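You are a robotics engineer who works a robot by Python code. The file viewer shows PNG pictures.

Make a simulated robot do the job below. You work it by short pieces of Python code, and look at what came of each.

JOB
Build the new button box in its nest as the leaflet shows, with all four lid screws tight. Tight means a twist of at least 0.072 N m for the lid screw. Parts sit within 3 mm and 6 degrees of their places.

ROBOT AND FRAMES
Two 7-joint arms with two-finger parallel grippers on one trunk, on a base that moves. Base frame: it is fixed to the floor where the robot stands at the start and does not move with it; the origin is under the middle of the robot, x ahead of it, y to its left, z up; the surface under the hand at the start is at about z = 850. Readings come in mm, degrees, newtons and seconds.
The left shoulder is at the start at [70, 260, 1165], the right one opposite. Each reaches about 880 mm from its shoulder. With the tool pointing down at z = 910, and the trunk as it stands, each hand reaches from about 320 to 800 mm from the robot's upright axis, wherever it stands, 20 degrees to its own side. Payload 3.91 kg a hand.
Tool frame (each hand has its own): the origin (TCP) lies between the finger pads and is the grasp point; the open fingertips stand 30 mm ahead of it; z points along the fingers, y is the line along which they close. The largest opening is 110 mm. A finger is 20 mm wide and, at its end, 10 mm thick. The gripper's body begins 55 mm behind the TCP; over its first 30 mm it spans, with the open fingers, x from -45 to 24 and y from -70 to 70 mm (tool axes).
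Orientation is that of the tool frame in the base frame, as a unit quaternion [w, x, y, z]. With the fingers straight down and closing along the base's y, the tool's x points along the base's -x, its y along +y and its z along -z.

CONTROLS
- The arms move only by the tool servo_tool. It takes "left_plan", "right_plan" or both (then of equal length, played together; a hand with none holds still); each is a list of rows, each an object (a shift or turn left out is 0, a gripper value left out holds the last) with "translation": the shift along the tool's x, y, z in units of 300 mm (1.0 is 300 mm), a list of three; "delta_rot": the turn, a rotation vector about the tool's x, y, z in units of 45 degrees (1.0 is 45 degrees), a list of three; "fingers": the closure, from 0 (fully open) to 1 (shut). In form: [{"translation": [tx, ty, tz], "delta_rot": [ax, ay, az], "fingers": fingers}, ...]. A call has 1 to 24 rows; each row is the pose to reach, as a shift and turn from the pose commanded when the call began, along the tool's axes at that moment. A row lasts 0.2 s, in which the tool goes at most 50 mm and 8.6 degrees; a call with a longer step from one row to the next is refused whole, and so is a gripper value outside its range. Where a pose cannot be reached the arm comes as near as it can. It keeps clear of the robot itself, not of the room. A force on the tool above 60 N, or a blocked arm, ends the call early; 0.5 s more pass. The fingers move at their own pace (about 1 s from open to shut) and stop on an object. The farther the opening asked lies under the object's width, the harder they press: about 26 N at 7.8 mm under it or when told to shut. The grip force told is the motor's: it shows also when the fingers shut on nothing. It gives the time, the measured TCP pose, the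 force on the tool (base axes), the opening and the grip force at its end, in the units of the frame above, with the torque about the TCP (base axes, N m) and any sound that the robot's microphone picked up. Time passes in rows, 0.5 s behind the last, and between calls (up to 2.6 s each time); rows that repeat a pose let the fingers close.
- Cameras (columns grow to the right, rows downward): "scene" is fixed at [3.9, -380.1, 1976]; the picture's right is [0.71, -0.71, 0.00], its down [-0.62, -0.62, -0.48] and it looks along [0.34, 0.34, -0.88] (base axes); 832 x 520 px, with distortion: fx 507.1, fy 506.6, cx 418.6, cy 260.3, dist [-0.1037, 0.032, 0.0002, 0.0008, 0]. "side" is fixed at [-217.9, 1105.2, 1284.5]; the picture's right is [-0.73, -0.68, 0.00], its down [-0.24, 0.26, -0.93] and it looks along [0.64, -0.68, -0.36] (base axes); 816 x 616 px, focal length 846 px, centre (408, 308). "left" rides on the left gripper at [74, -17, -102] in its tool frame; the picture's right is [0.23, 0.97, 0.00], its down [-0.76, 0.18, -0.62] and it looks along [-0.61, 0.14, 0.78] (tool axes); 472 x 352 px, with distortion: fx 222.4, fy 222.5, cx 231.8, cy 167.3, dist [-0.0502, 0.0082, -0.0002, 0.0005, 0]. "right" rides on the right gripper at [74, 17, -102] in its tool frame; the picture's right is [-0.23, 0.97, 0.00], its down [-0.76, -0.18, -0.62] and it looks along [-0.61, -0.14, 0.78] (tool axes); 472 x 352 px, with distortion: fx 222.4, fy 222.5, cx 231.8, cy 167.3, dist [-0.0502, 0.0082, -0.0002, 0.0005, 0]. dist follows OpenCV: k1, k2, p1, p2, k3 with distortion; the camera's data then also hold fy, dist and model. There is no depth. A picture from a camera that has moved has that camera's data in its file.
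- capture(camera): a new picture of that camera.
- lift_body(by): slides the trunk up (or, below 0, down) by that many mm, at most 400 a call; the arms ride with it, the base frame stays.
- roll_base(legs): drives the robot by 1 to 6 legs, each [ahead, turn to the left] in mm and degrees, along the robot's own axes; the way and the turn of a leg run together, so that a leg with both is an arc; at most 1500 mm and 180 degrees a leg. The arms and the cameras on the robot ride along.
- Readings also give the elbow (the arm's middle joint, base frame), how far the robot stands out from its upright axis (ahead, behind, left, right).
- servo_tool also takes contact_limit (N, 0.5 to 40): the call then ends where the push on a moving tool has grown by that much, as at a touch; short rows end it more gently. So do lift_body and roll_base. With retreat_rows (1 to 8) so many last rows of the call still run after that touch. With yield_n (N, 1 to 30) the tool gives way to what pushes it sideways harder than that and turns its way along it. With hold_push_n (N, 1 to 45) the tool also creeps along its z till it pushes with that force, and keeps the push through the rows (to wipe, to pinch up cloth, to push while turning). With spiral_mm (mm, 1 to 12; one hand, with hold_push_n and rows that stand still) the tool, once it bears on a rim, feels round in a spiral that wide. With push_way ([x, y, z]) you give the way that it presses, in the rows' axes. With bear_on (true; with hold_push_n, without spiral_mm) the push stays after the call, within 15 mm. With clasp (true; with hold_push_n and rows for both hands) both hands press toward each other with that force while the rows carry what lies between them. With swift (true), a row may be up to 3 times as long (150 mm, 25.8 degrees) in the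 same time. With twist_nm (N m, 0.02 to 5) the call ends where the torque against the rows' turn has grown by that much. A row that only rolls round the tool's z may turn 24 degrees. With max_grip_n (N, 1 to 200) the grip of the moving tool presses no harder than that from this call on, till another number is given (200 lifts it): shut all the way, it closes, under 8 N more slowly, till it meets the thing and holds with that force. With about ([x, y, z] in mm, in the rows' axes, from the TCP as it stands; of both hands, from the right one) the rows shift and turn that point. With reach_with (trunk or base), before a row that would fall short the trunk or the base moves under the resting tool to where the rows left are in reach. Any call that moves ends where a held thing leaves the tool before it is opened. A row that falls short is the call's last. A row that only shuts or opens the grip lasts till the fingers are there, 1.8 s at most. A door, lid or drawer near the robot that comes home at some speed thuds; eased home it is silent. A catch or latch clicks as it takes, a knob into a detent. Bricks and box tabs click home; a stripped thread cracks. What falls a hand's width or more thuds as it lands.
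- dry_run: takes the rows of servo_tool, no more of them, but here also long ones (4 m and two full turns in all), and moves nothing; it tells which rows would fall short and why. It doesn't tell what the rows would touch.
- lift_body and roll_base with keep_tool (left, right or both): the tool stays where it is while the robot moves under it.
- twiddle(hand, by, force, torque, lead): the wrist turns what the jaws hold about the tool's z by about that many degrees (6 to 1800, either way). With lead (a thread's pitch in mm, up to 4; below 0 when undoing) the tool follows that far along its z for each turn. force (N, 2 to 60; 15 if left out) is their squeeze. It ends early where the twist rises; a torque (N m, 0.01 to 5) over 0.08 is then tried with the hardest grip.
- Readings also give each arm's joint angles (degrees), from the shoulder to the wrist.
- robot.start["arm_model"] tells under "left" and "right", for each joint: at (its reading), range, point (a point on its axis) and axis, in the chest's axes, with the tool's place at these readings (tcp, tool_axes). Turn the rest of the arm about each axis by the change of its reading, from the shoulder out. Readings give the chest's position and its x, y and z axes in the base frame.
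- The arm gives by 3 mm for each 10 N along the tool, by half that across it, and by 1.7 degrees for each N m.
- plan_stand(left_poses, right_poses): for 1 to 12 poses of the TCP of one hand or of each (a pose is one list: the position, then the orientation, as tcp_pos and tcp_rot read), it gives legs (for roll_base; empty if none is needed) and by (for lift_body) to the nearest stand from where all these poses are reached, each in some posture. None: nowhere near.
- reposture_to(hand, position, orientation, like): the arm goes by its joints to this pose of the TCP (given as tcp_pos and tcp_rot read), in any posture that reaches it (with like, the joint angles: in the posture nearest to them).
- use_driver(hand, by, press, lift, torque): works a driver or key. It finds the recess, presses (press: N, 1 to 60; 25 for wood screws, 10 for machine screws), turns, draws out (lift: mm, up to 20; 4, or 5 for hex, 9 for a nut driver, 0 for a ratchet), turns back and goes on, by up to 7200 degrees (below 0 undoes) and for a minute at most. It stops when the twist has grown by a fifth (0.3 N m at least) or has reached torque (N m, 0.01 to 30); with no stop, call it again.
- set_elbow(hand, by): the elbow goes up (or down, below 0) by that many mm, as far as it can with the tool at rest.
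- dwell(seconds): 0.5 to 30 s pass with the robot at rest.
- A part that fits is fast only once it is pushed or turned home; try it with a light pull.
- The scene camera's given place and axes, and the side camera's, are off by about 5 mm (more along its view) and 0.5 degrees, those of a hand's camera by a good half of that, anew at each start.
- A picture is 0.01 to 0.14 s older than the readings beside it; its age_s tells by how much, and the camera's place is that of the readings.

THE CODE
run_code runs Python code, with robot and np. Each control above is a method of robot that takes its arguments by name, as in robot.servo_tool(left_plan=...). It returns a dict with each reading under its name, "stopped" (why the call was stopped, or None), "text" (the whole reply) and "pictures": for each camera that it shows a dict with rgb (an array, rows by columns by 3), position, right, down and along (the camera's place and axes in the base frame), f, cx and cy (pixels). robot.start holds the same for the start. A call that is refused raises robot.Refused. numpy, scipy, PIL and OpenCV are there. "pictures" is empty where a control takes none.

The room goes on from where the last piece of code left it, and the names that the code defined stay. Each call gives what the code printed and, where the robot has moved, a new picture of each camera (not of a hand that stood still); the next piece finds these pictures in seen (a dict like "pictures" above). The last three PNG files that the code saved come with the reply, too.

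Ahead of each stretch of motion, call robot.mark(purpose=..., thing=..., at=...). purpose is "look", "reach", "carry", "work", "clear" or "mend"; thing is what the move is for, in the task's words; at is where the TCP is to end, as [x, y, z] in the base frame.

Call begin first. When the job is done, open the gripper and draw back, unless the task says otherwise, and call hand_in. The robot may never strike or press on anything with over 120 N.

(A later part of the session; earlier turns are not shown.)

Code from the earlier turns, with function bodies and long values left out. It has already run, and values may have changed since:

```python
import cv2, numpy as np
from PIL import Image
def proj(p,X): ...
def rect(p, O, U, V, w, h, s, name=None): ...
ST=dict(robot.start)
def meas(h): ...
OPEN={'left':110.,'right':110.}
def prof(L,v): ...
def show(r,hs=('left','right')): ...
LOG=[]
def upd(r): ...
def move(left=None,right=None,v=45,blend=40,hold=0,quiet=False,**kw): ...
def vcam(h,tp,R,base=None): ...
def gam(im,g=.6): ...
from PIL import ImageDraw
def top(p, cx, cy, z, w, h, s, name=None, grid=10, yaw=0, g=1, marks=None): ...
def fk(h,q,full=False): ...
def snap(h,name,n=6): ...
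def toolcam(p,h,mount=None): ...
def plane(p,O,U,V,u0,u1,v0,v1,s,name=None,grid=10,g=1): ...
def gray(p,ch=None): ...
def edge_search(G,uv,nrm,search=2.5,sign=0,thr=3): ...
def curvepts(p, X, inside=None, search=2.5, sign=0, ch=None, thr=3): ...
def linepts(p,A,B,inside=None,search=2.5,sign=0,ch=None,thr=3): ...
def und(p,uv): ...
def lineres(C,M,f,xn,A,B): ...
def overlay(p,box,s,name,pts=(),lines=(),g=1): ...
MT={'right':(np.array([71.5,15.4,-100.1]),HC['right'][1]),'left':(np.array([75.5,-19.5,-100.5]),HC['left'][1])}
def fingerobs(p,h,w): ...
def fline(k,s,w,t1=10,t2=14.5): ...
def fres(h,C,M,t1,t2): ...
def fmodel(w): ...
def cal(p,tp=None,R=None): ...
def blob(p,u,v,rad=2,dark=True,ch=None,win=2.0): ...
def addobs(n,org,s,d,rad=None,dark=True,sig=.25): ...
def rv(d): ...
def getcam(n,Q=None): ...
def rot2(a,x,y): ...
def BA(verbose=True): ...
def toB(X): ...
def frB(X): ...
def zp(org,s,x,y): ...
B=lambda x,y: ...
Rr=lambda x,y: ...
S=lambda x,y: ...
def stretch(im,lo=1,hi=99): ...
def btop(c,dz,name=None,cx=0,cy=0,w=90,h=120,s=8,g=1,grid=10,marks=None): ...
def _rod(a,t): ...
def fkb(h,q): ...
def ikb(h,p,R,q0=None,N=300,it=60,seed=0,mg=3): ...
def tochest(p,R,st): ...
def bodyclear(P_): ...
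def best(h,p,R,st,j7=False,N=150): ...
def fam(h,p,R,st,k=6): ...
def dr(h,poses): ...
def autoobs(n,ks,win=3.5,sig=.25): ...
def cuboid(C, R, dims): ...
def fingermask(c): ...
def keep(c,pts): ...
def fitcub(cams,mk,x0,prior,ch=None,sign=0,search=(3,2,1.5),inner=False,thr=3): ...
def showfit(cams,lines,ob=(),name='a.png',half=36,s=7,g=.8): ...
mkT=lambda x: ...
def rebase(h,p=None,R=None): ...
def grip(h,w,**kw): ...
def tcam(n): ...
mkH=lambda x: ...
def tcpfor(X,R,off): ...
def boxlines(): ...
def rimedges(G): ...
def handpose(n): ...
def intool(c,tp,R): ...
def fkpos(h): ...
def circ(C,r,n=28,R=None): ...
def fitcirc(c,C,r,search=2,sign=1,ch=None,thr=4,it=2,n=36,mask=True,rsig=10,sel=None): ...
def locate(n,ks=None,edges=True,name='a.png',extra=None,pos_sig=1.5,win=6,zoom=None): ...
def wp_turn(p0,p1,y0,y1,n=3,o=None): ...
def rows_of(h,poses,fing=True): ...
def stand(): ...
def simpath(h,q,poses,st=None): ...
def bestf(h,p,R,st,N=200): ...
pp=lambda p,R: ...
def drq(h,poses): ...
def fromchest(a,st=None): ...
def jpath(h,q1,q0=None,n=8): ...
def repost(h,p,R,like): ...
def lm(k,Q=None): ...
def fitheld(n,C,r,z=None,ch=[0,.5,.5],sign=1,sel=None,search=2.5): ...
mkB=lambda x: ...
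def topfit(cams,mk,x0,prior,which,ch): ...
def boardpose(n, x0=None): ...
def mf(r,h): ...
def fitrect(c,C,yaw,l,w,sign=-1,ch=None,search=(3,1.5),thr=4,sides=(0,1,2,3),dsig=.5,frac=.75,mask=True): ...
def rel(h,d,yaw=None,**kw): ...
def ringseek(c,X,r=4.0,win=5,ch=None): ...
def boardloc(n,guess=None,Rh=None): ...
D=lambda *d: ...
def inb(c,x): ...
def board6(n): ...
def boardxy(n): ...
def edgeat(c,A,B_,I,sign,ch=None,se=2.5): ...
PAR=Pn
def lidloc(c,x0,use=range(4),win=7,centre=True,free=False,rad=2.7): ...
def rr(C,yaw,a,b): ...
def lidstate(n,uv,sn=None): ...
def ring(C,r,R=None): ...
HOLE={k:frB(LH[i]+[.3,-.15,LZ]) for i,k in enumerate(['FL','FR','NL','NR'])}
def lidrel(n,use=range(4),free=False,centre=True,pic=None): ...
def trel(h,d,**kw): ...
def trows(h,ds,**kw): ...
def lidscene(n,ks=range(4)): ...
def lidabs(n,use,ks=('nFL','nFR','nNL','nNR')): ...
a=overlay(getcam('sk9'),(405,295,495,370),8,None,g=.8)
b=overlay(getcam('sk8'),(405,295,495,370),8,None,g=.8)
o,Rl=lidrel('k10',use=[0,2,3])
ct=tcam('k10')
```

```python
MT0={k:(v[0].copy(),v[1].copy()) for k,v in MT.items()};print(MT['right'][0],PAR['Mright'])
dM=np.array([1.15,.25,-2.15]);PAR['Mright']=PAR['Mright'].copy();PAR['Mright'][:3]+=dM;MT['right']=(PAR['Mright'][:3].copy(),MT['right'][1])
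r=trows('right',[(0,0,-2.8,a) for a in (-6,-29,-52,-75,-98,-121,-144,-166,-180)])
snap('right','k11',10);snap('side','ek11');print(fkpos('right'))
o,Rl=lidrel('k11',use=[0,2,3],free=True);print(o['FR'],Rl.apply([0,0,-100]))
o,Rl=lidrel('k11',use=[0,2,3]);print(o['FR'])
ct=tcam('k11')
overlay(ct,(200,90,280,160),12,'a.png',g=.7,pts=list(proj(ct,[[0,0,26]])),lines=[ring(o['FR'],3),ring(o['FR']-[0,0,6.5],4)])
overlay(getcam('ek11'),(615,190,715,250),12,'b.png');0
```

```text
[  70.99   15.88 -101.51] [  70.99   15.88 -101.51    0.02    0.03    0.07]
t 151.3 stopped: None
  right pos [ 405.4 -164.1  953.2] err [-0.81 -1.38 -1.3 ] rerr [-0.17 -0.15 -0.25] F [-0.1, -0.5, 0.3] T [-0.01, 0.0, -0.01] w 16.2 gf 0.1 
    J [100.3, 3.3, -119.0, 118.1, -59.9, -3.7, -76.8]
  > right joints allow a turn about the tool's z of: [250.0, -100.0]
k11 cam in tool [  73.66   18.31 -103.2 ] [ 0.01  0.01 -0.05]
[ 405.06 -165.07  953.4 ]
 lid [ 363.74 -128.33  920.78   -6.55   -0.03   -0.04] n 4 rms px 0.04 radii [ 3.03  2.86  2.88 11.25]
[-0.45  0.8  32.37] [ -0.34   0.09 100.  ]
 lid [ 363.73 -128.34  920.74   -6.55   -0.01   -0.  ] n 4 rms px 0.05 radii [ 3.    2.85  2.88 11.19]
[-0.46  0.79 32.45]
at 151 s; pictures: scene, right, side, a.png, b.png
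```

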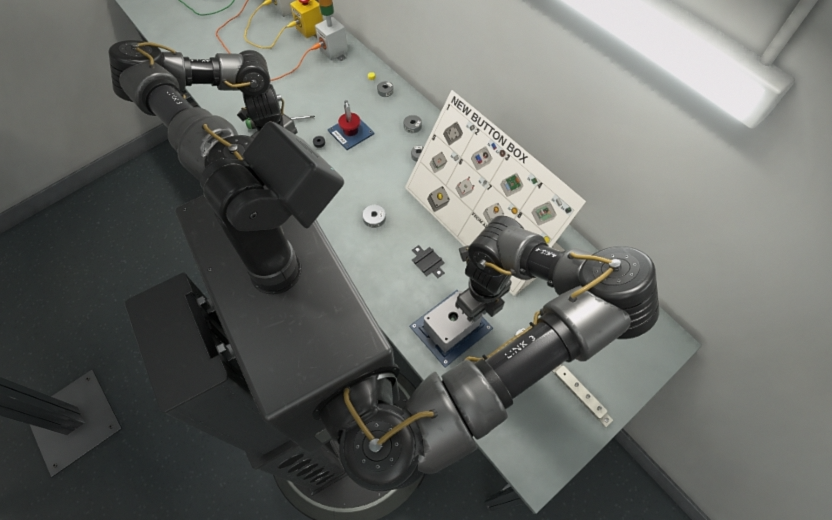

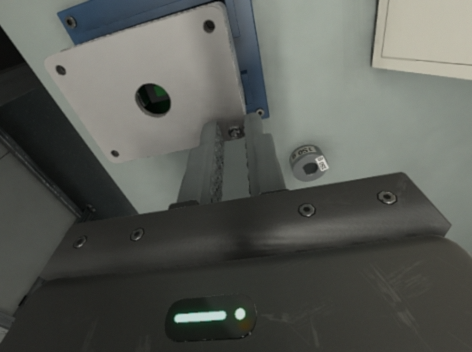

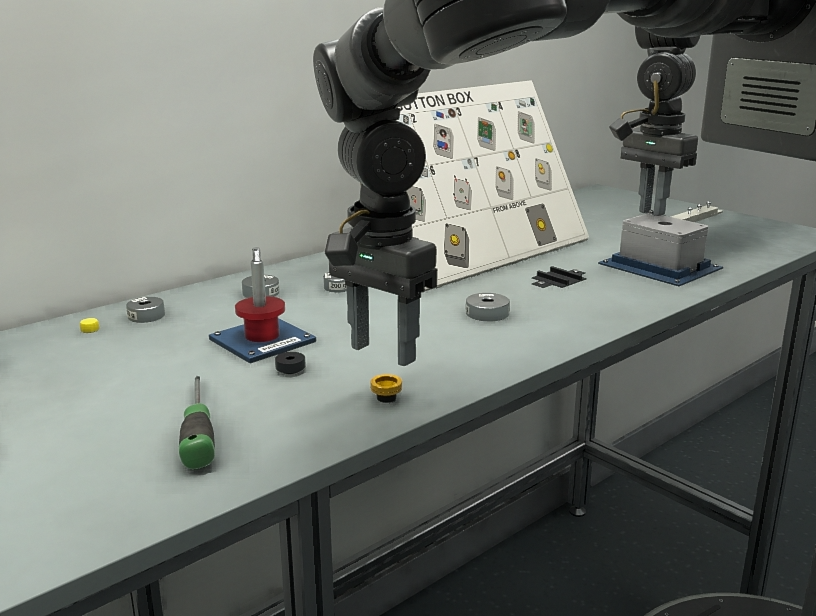

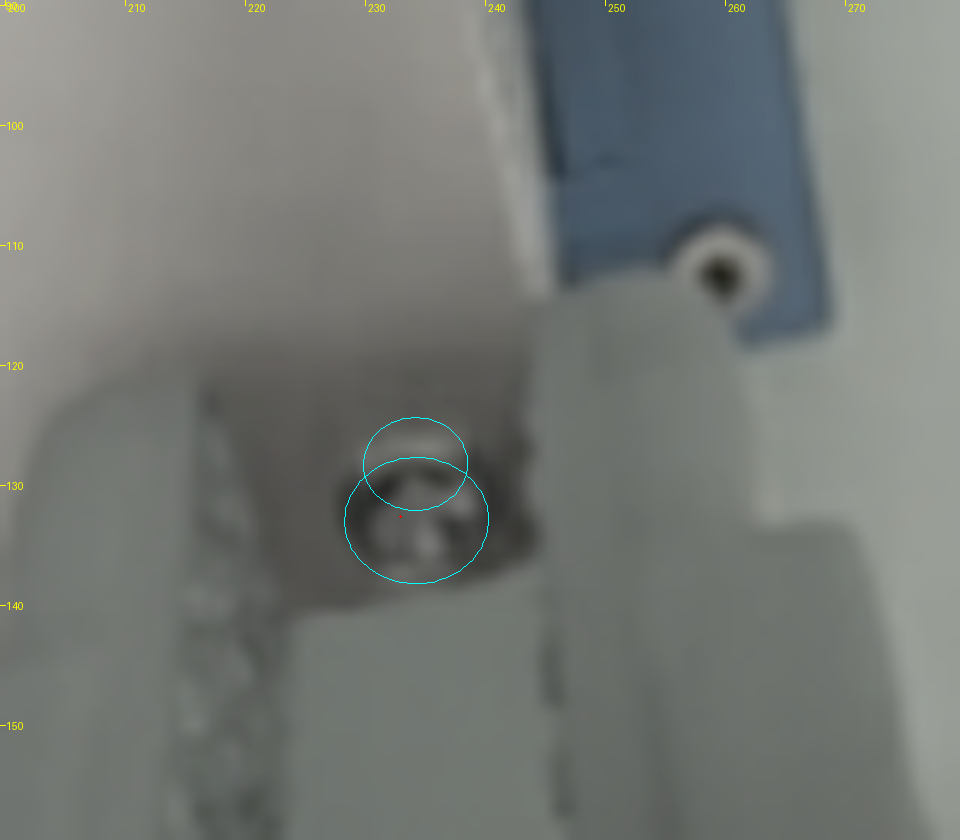

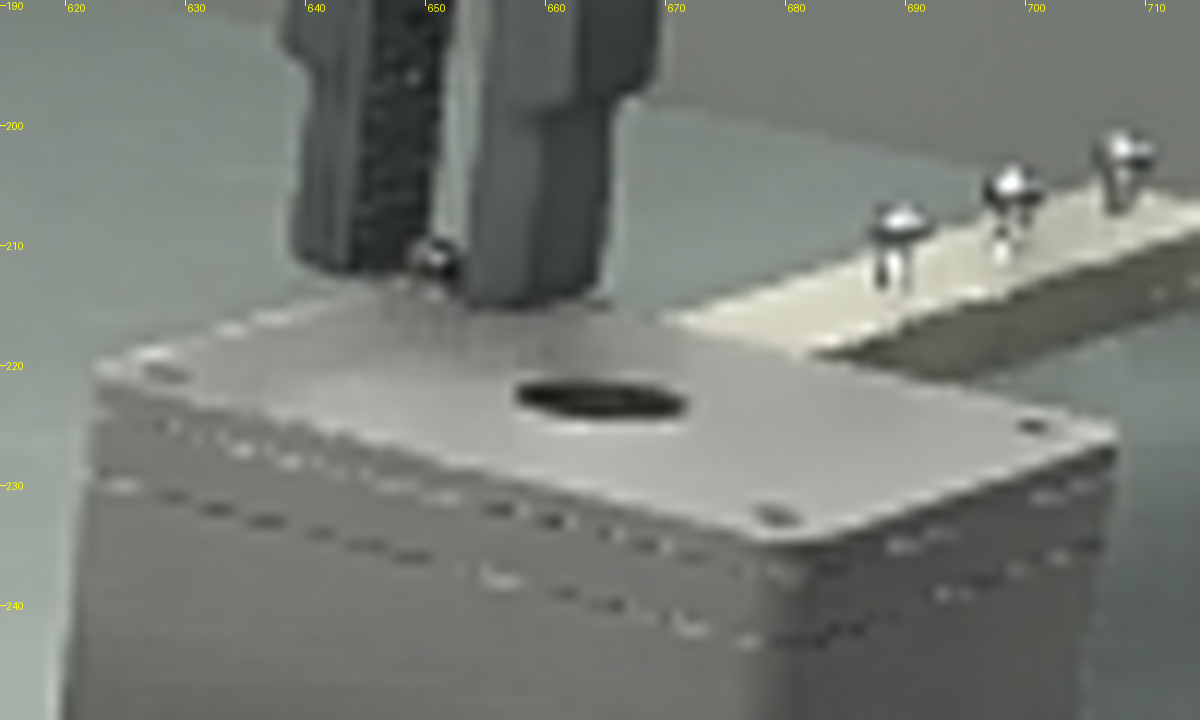

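```python
snap('right','k11',30)
ims=[]
for n in ('k7','k11'):
    o,Rl=lidrel(n,use=[0,2,3]);ct=tcam(n);X=o['FL']+[0,0,14]
    im=rect(ct,X+[6,-6,0],np.array([0,1.,0]),np.array([-1.,0,0]),12,12,40).astype(float)
    im=np.clip((im-10)*3.0,0,255).astype(np.uint8);I=Image.fromarray(im);Dd=ImageDraw.Draw(I)
    for rr_ in (3,2.2): Dd.ellipse([240-rr_*40,240-rr_*40,240+rr_*40,240+rr_*40],outline=(0,255,255))
    ims.append(np.array(I))
Image.fromarray(np.hstack(ims)).save('a.png')
```

```text
k11 cam in tool [  73.66   18.31 -103.2 ] [ 0.01  0.01 -0.05]
 lid [ 364.06 -127.13  920.38   -5.64   -0.04    0.01] n 4 rms px 0.05 radii [ 2.94  2.87  2.85 11.13]
 lid [ 363.73 -128.34  920.74   -6.55   -0.01   -0.  ] n 4 rms px 0.05 radii [ 3.    2.85  2.87 11.19]
at 151 s; pictures: a.png
```

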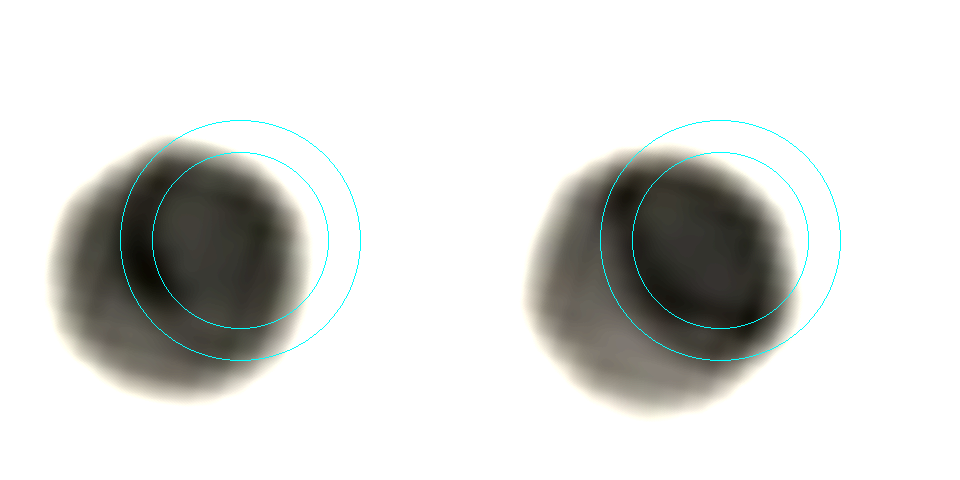

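```python
t0=ST['t']
r=upd(robot.twiddle(hand='right',by=540,force=15,torque=0.1,lead=0.7));rebase('right');show(r,['right']);print(r['t']-t0)
snap('right','k12',10);snap('side','ek12');print(fkpos('right'),meas('right')[1].as_euler('ZYX',degrees=True))
ct=tcam('k12')
overlay(ct,(200,90,280,160),12,'a.png',g=.7,pts=list(proj(ct,[[0,0,26]])))
overlay(getcam('ek12'),(615,190,715,250),12,'b.png')
o,Rl=lidrel('k12',use=[0,2,3]);print(o['FR'])
overlay(ct,(200,90,280,160),12,'a.png',g=.7,pts=list(proj(ct,[[0,0,26]])),lines=[ring(o['FR'],3),ring(o['FR']-[0,0,5.5],4)]);0
```

```text
t 176.1 stopped: None
  right pos [ 407.4 -162.8  951.4] err [0. 0. 0.] rerr [0. 0. 0.] F [-0.1, 0.7, 0.1] T [-0.04, -0.02, 0.0] w 15.2 gf 0.1 
    J [84.7, 8.5, -98.1, 116.2, -83.8, -8.7, 98.6]
  > left_mean force: [-0.31, 0.01, 0.17]
  > right_mean force: [-0.21, -0.24, -0.26]
  > fingers rolled: 540.0
  > strokes: 6
24.799999999999983
k12 cam in tool [  75.86   17.71 -104.38] [0.02 0.02 0.07]
[ 405.82 -164.41  951.7 ] [ -95.35    0.57 -179.95]
 lid [ 364.43 -126.57  921.17   -7.44   -0.      0.  ] n 2 rms px 0.0 radii [ 2.85 11.11]
[ 1.05  1.09 30.22]
at 176 s; pictures: scene, right, side, b.png, a.png
```

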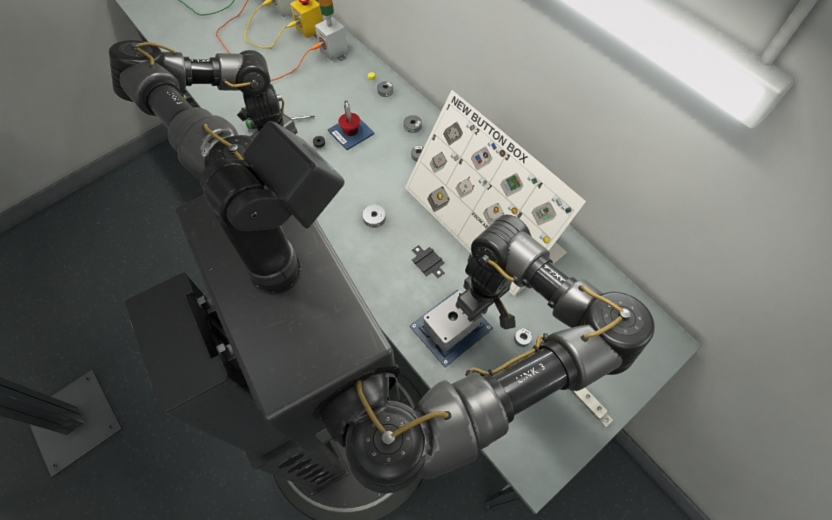

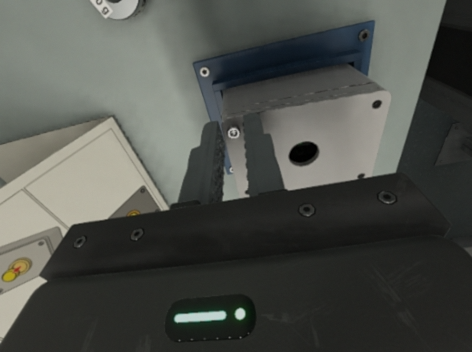

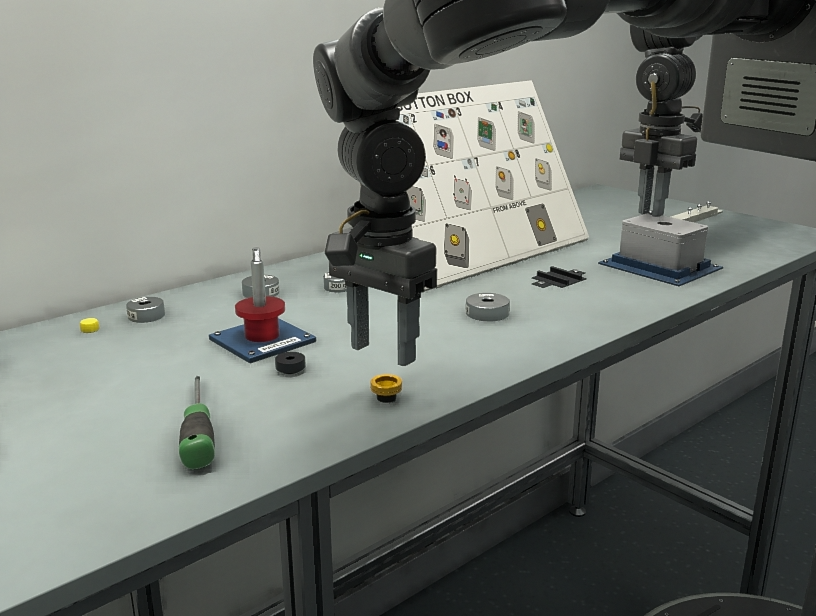

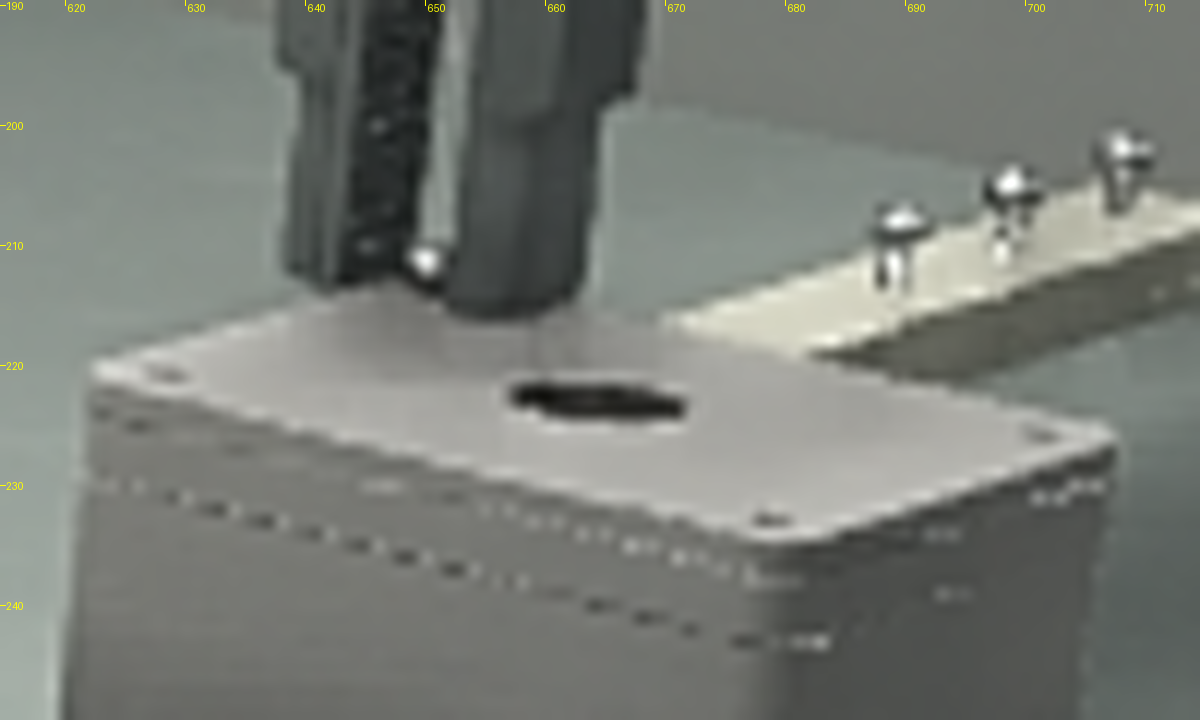

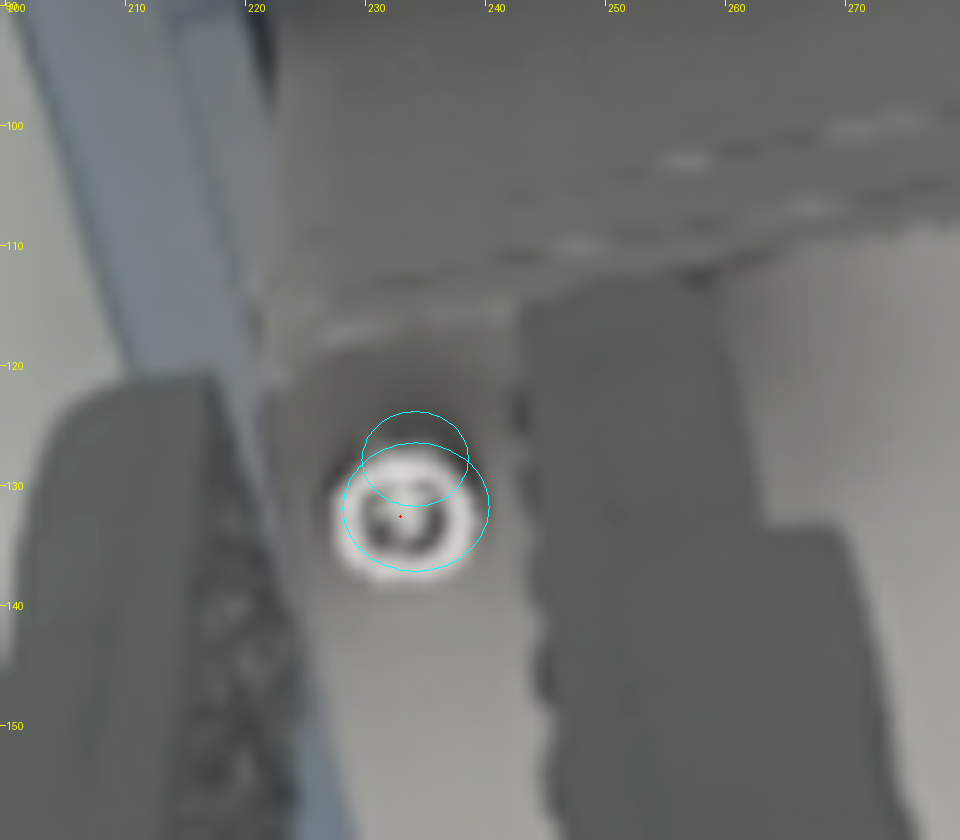

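```python
import time;w0=time.time()
r=trows('right',[(0.4,0,-1.1)])
snap('right','k13',10);o,Rl=lidrel('k13',use=[0,2,3]);print(o['FR'])
t0=ST['t']
r=upd(robot.twiddle(hand='right',by=1080,force=15,torque=0.1,lead=0.02)); rebase('right'); show(r,['right']); print(r['t']-t0, time.time()-w0)
snap('right','k14',10);snap('side','ek14');print(fkpos('right'),meas('right')[1].as_euler('ZYX',degrees=True))
ct=tcam('k14')
overlay(getcam('ek14'),(615,190,715,250),12,'b.png')
o,Rl=lidrel('k14',use=[0,2,3]);print(o['FR'])
overlay(ct,(200,90,280,160),12,'a.png',g=.7,pts=list(proj(ct,[[0,0,26]])),lines=[ring(o['FR'],3),ring(o['FR']-[0,0,4],4)]);0
```

```text
t 176.8 stopped: None
  right pos [ 407.5 -165.2  953. ] err [ 0.14 -1.99  0.5 ] rerr [0. 0. 0.] F [-0.6, 0.5, 0.8] T [0.01, -0.03, 0.03] w 15.2 gf 0.1 
    J [86.2, 8.5, -99.9, 116.5, -81.7, -8.1, 98.8]
  > right joints allow a turn about the tool's z of: [70.0, -270.0]
k13 cam in tool [  73.48   17.93 -103.75] [0.03 0.08 0.03]
 lid [ 364.53 -127.6   921.82   -7.4     0.     -0.  ] n 2 rms px 0.0 radii [ 2.87 11.13]
[-0.34  1.2  31.18]
t 207.1 stopped: the twist at the wrist rose to the torque asked for
  right pos [ 406.2 -165.3  951.5] err [0. 0. 0.] rerr [0. 0. 0.] F [0.0, -0.4, 1.6] T [-0.01, 0.03, 0.02] w 14.9 gf 0.0 
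    J [84.0, 8.8, -97.1, 116.2, -84.7, -9.2, 86.5]
  > left_mean force: [-0.01, 0.07, 0.04]
  > right_mean force: [-0.3, -0.36, 0.15]
  > fingers rolled: 469.0
  > strokes: 6
  > stopped: the twist at the wrist rose to the torque asked for
30.299999999999983 120.61103868484497
k14 cam in tool [  73.75   14.68 -104.03] [ 0.06 -0.01  0.13]
[ 406.78 -164.89  951.72] [ -83.43    0.71 -179.55]
 lid [ 362.67 -128.04  921.12   -6.25    0.     -0.  ] n 2 rms px 0.0 radii [ 2.79 11.08]
[-0.99  1.02 30.38]
at 207 s; pictures: scene, right, side, b.png, a.png
```

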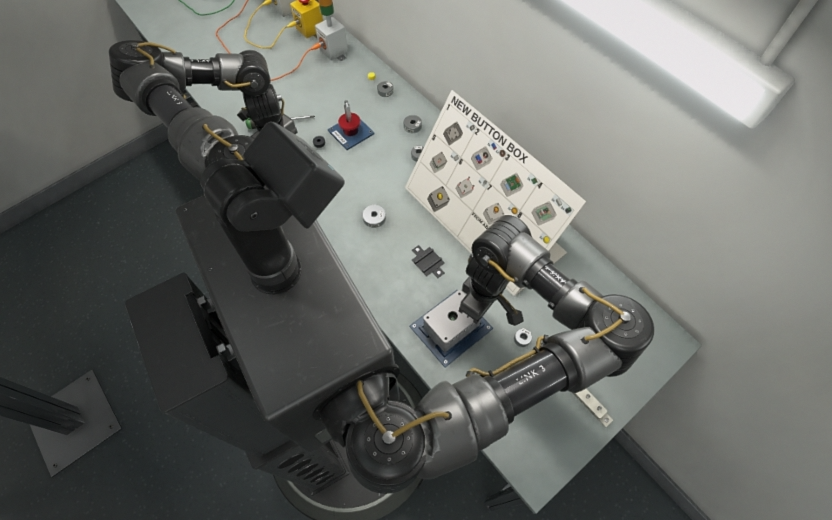

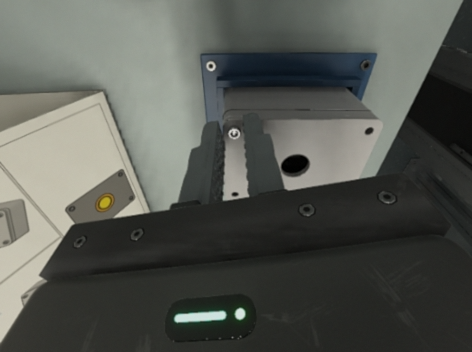

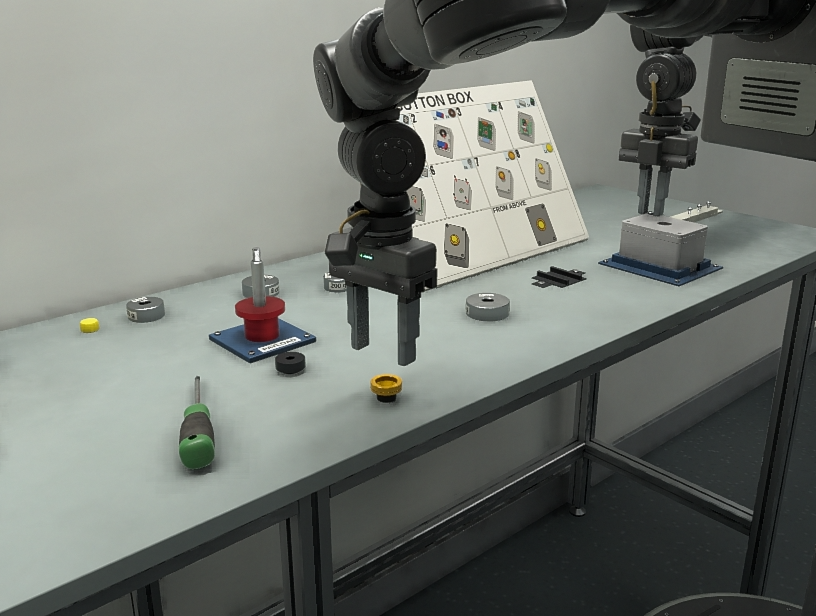

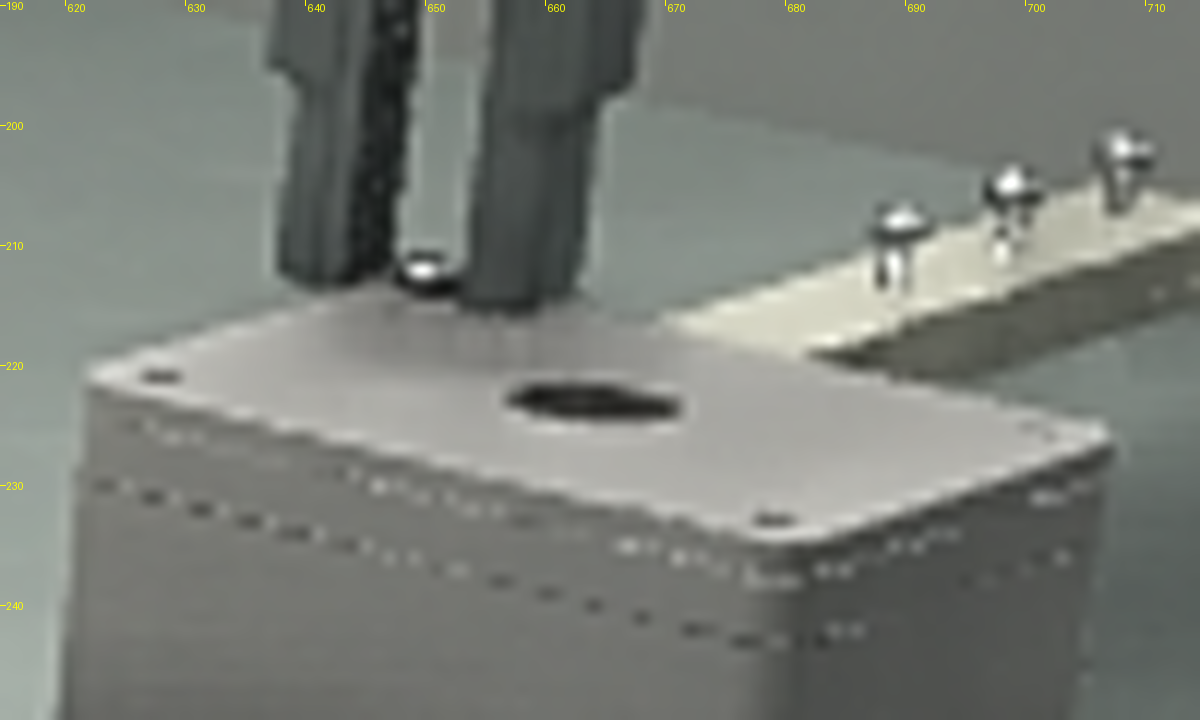

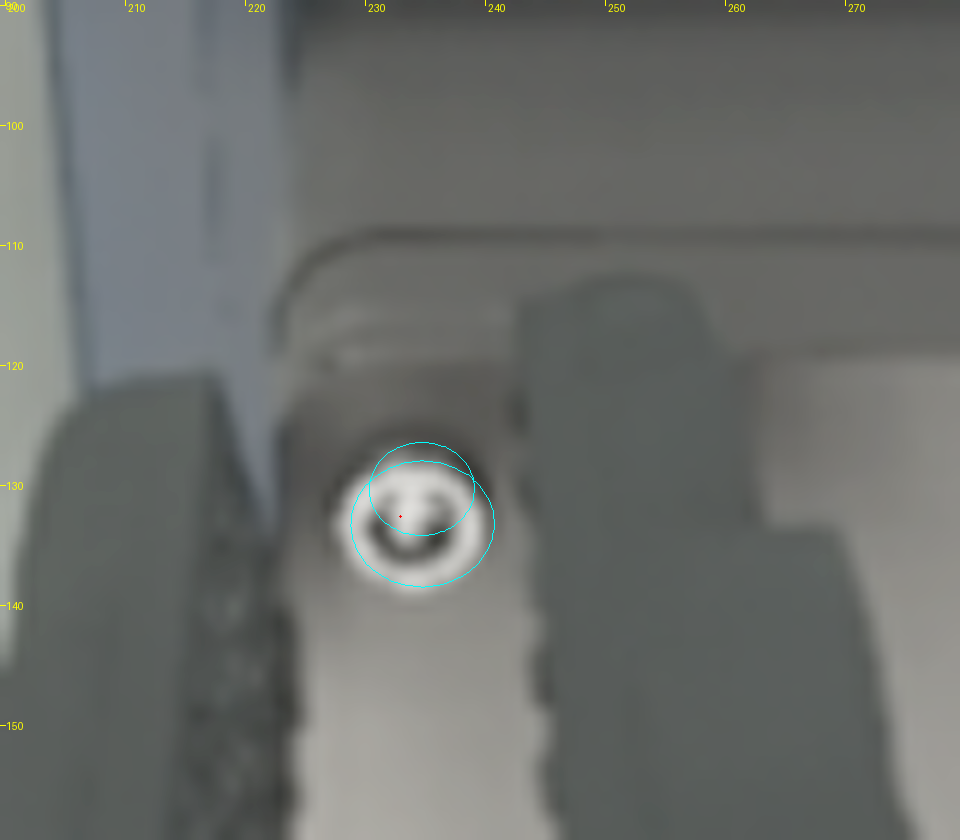

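```python
def rollprof(a,step=23.5):
    n=int(np.ceil(abs(a)/step+1));w=np.ones(n);w[0]=w[-1]=.5
    return np.cumsum(w)/w.sum()*a
def back(h,a,d=(0,0,0),w=None):
    rows=[]
    if w is not None: rows.append((0,0,0,0,w))
    rows.append((*d,-7,w));rows+=[(*d,-7+x,w) for x in rollprof(-(a-7))[0:]]
    return trows(h,rows)
r=back('right',180,(0,0.3,-1.3))
snap('right','k15',16);snap('side','ek15',16)
o,Rl=lidrel('k15',use=[0,2,3]);print(o['FR'])
ct=tcam('k15')
overlay(ct,(210,105,260,150),20,'a.png',g=.6,lines=[ring(o['FR'],3),ring(o['FR']-[0,0,4],4)])
e=getcam('ek15');Hh=HOLE['FR']
overlay(e,(635,200,665,222),36,'b.png',lines=[ring(Hh+[1.2,0,0],4),ring(Hh+[1.2,0,3.1],3)]);0
```

```text
t 209.5 stopped: None
  right pos [ 407.4 -164.9  954.2] err [1.51 0.45 1.4 ] rerr [ 0.08  0.09 -0.25] F [-0.2, 0.5, 0.1] T [0.01, 0.02, -0.01] w 14.9 gf 0.1 
    J [99.9, 4.0, -118.4, 118.1, -60.1, -4.0, -90.1]
  > right joints allow a turn about the tool's z of: [260.0, -80.0]
k15 cam in tool [  73.95   17.36 -104.18] [ 0.    0.09 -0.11]
 lid [ 364.46 -127.21  921.55   -6.41    0.03   -0.01] n 4 rms px 0.08 radii [ 3.02  2.91  2.8  11.22]
[ 1.16 -0.48 32.68]
at 210 s; pictures: scene, right, side, a.png, b.png
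```

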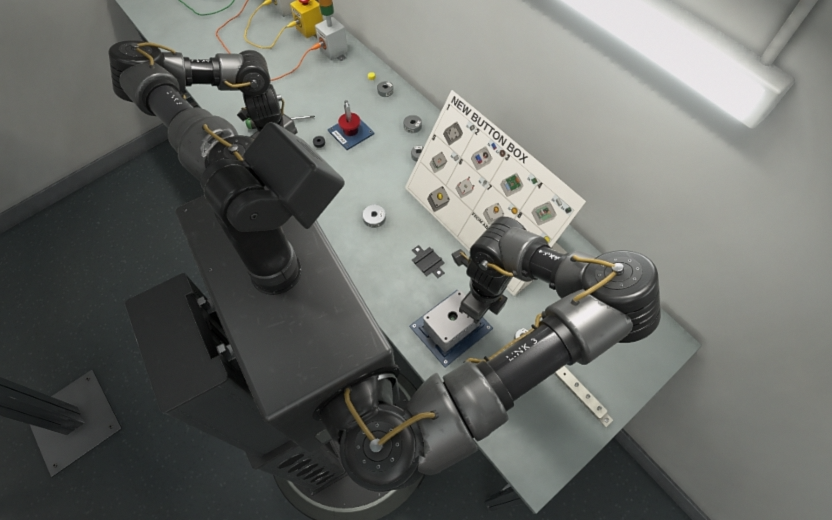

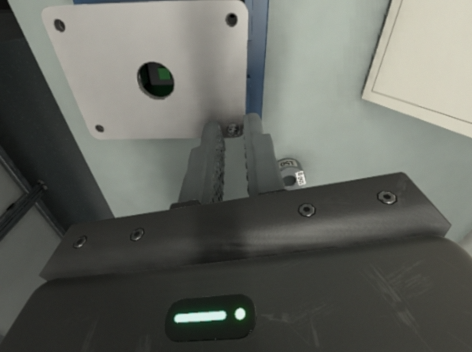

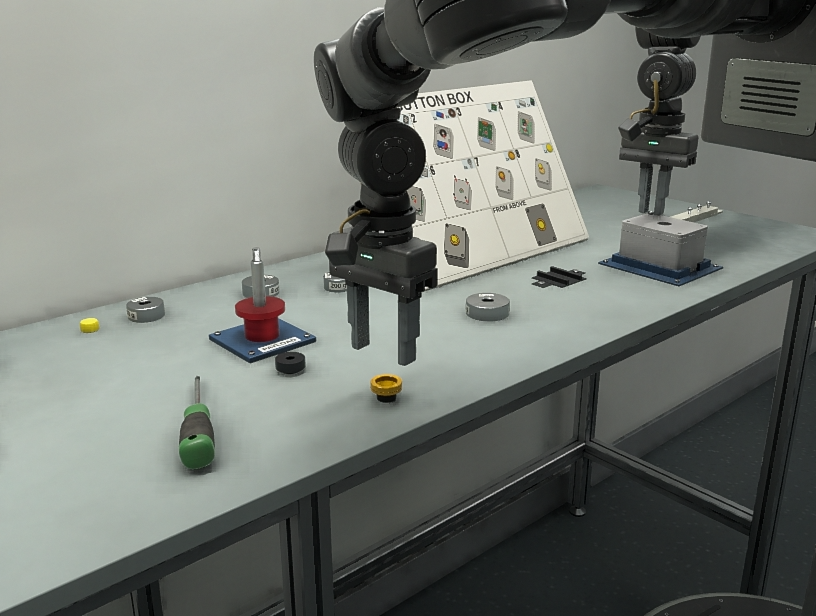

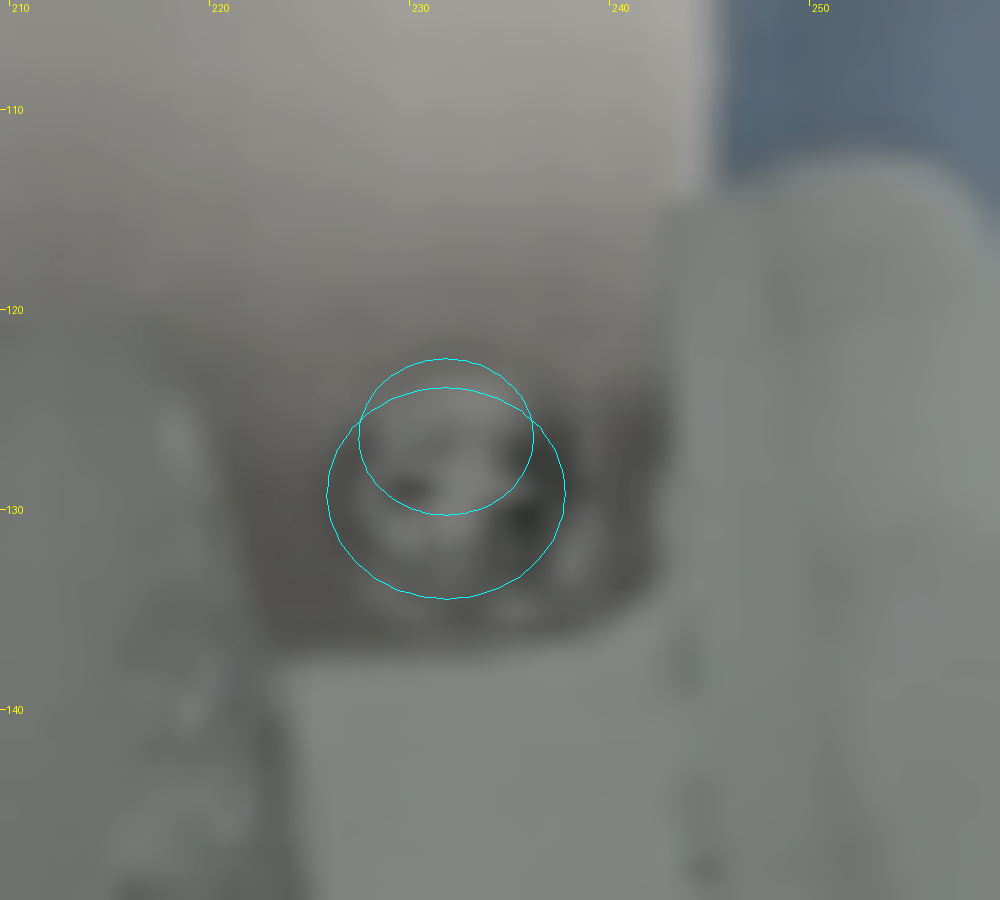

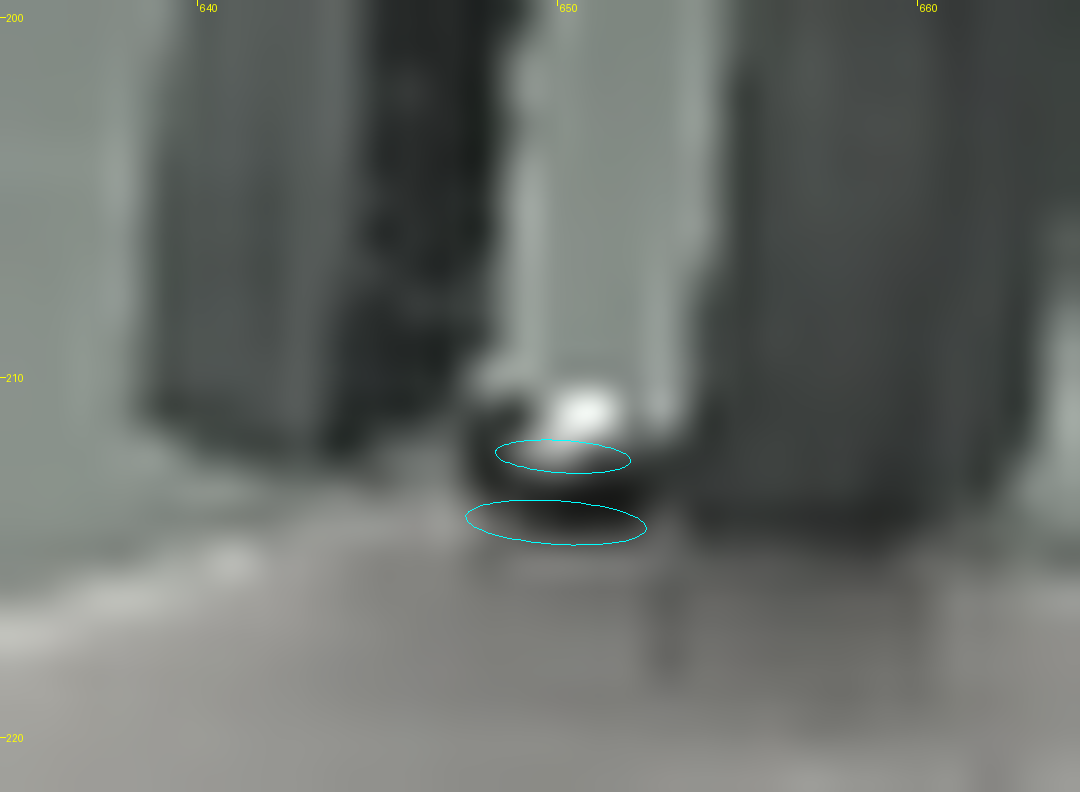

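```python
def fwd(h,a,d=(0,0,0),g=12,tw=.08,step=23.5,**kw):
    rows=[]
    if np.linalg.norm(d)>0: rows.append((*d,0,OPEN[h]))
    rows.append((*d,0,0));rows+=[(*d,x,0) for x in rollprof(a,step)]
    return trows(h,rows,max_grip_n=g,twist_nm=tw,**kw)
OPEN['right']=15
r=fwd('right',230,(.6,0,0))
snap('right','k16',8);snap('side','ek16',8)
ct=tcam('k16')
overlay(ct,(200,90,280,160),12,'a.png',g=.7)
e=getcam('ek16')
overlay(e,(615,190,715,250),12,'b.png');
o,Rl=lidrel('k16',use=[0,2,3]);print(o['FR'])
```

```text
t 213.2 stopped: None
  right pos [ 406.6 -163.4  953.7] err [0.77 1.36 0.9 ] rerr [ 0.05 -0.04 -0.67] F [1.3, -1.7, 1.2] T [-0.02, 0.0, 0.01] w 7.7 gf 17.9 
    J [92.6, 6.9, -108.6, 117.3, -71.7, -6.5, 138.8]
  > right joints allow a turn about the tool's z of: [30.0, -310.0]
k16 cam in tool [  73.6    16.64 -103.34] [-0.04 -0.04 -0.11]
 lid [ 363.29 -127.07  922.32   -6.51   -0.03    0.01] n 3 rms px 0.06 radii [ 2.68  2.8  11.23]
[ 0.97  0.59 31.37]
at 213 s; pictures: scene, right, side, a.png, b.png
```

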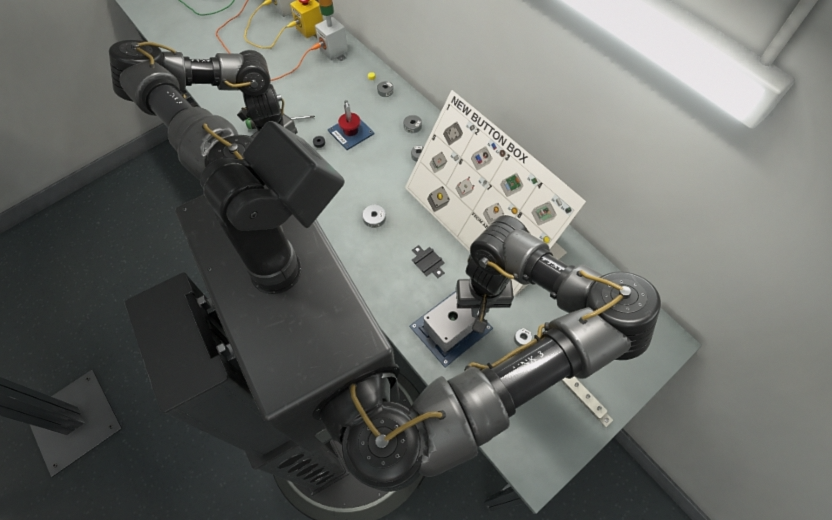

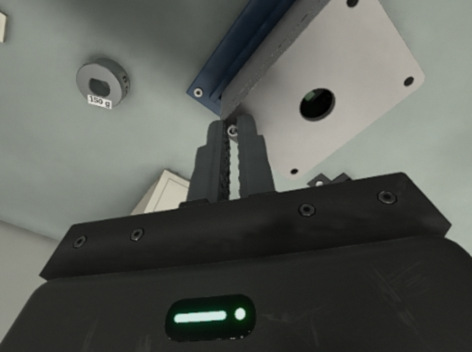

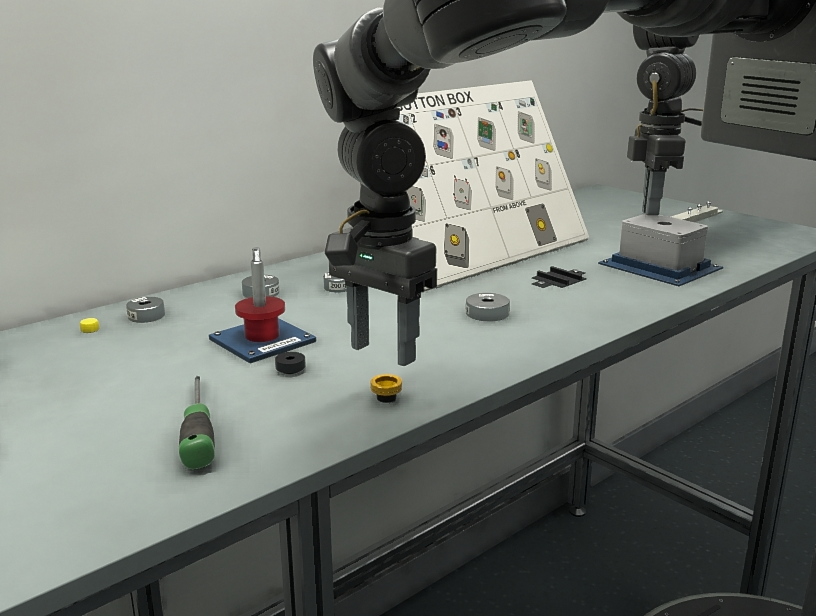

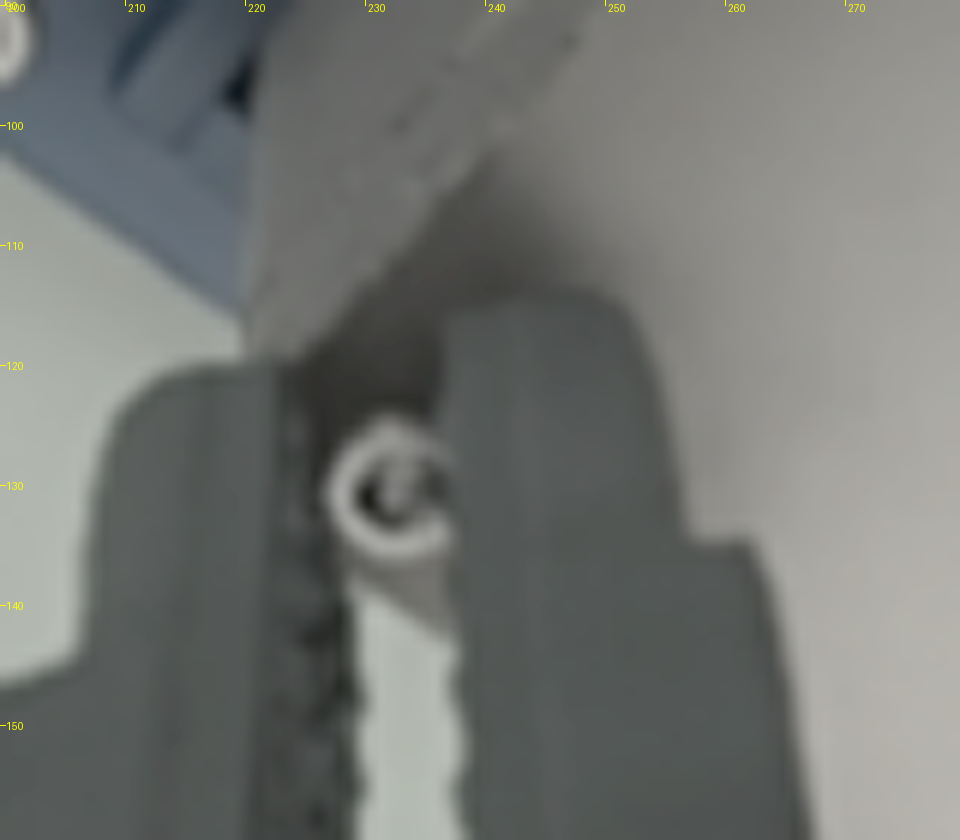

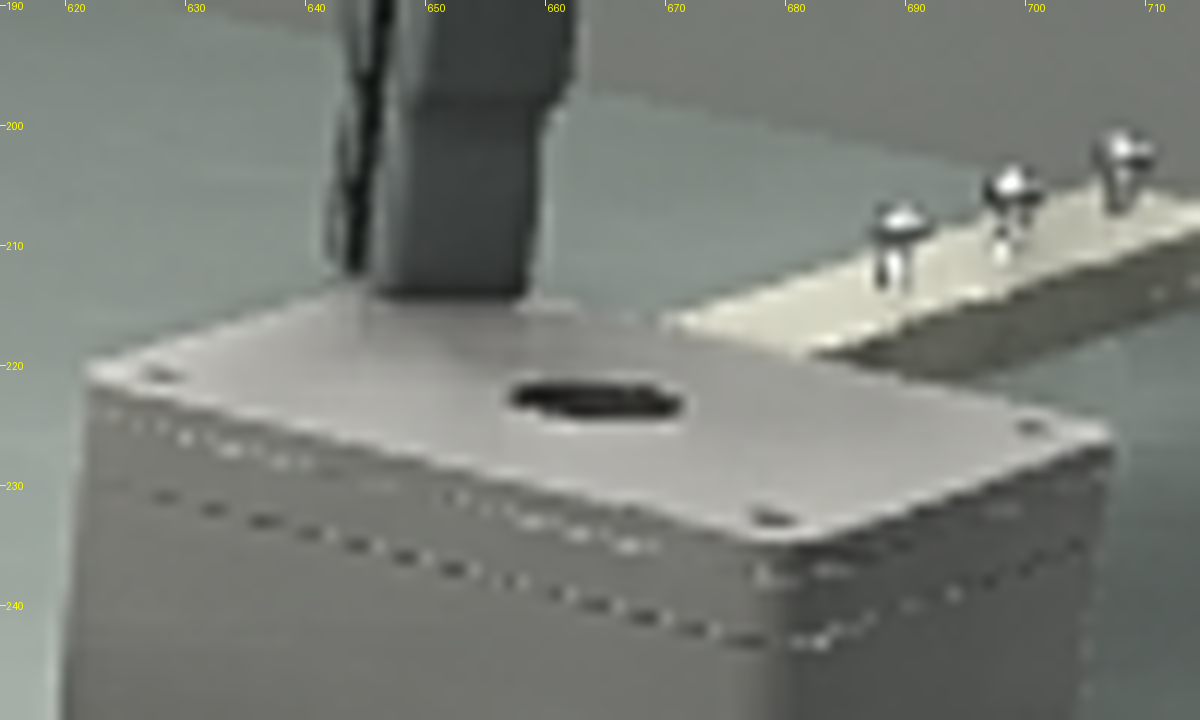

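```python
import io,contextlib
def quiet(f,*a,**k):
    b=io.StringIO()
    with contextlib.redirect_stdout(b): x=f(*a,**k)
    return x
def brief(r,h='right'):
    ex=[l for l in r['text'].split('\n') if 'heard' in l or 'mean' in l and l.startswith(h)]
    print('  t',r['t'],'F',r[h+'_contact_force'],'T',r[h+'_torque'],'w',r[h+'_gripper_width'],'gf',r[h+'_finger_force'],'j7',r[h+'_joint angles'][6],'j1',r[h+'_joint angles'][0],r['stopped'] or '',ex)
NS=[20]
def look(k,use):
    NS[0]+=1;n='k%d'%NS[0];quiet(snap,'right',n,5);o,Rl=quiet(lidrel,n,use=use);print('  ',n,'hole',o[k]);return o[k],n
def cycle(k,use,a=270,zt=31.8,tw=.08,g=15,d0=(0,0,0)):
    r=quiet(back,'right',a,d0,15);brief(r)
    if r['stopped']: return r
    X,n=look(k,use);d=np.array([X[0],X[1]-.3,X[2]-zt]);d[:2]=.55*d[:2]*(np.hypot(*d[:2])>.9);d[2]=.8*d[2]*(abs(d[2])>.35)
    if np.abs(d).max()>2: print('big',d);return dict(stopped='vision')
    r=quiet(fwd,'right',a,d,g=g,tw=tw);brief(r);look(k,use);return r
for i in range(3):
    r=cycle('FR',[0,2,3])
    if r['stopped']: break
def views(k=None):
    n='k%d'%NS[0];quiet(snap,'side','e'+n,8);overlay(tcam(n),(200,90,280,160),10,'a.png',g=.7);overlay(getcam('e'+n),(615,190,715,250),11,'b.png')
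views()
```

```text
t 216.9 F [0.3, -0.1, -0.3] T [0.01, 0.01, 0.01] w 14.6 gf 0.0 j7 -129.0 j1 103.4  []
   k21 hole [ 0.56 -1.24 31.72]
  t 222.3 F [1.1, 1.8, 0.7] T [0.01, -0.05, 0.04] w 8.0 gf 14.8 j7 138.6 j1 92.8  []
   k22 hole [ 0.38  0.63 31.65]
  t 226.0 F [-0.8, 0.5, 0.4] T [-0.02, 0.02, -0.03] w 15.1 gf 0.1 j7 -128.8 j1 103.7  []
   k23 hole [-0.43  0.64 31.31]
  t 231.6 F [-0.5, -0.3, 0.9] T [-0.01, 0.02, 0.04] w 7.6 gf 18.6 j7 138.7 j1 93.0  []
   k24 hole [ 0.27  0.64 31.77]
  t 235.5 F [-1.0, -0.7, -0.4] T [0.04, -0.02, -0.03] w 14.8 gf 0.0 j7 -128.8 j1 104.0  []
   k25 hole [-0.39 -0.35 32.63]
  t 237.2 F [1.0, -1.8, 1.2] T [0.0, 0.01, 0.0] w 7.6 gf 20.6 j7 -122.8 j1 103.1 stopped in row 5 (right hand): the torque grew by the amount asked; the commanded pose is now the measured one []
   k26 hole [ 0.32 -0.04 31.53]
at 237 s; pictures: scene, right, side, a.png, b.png
```

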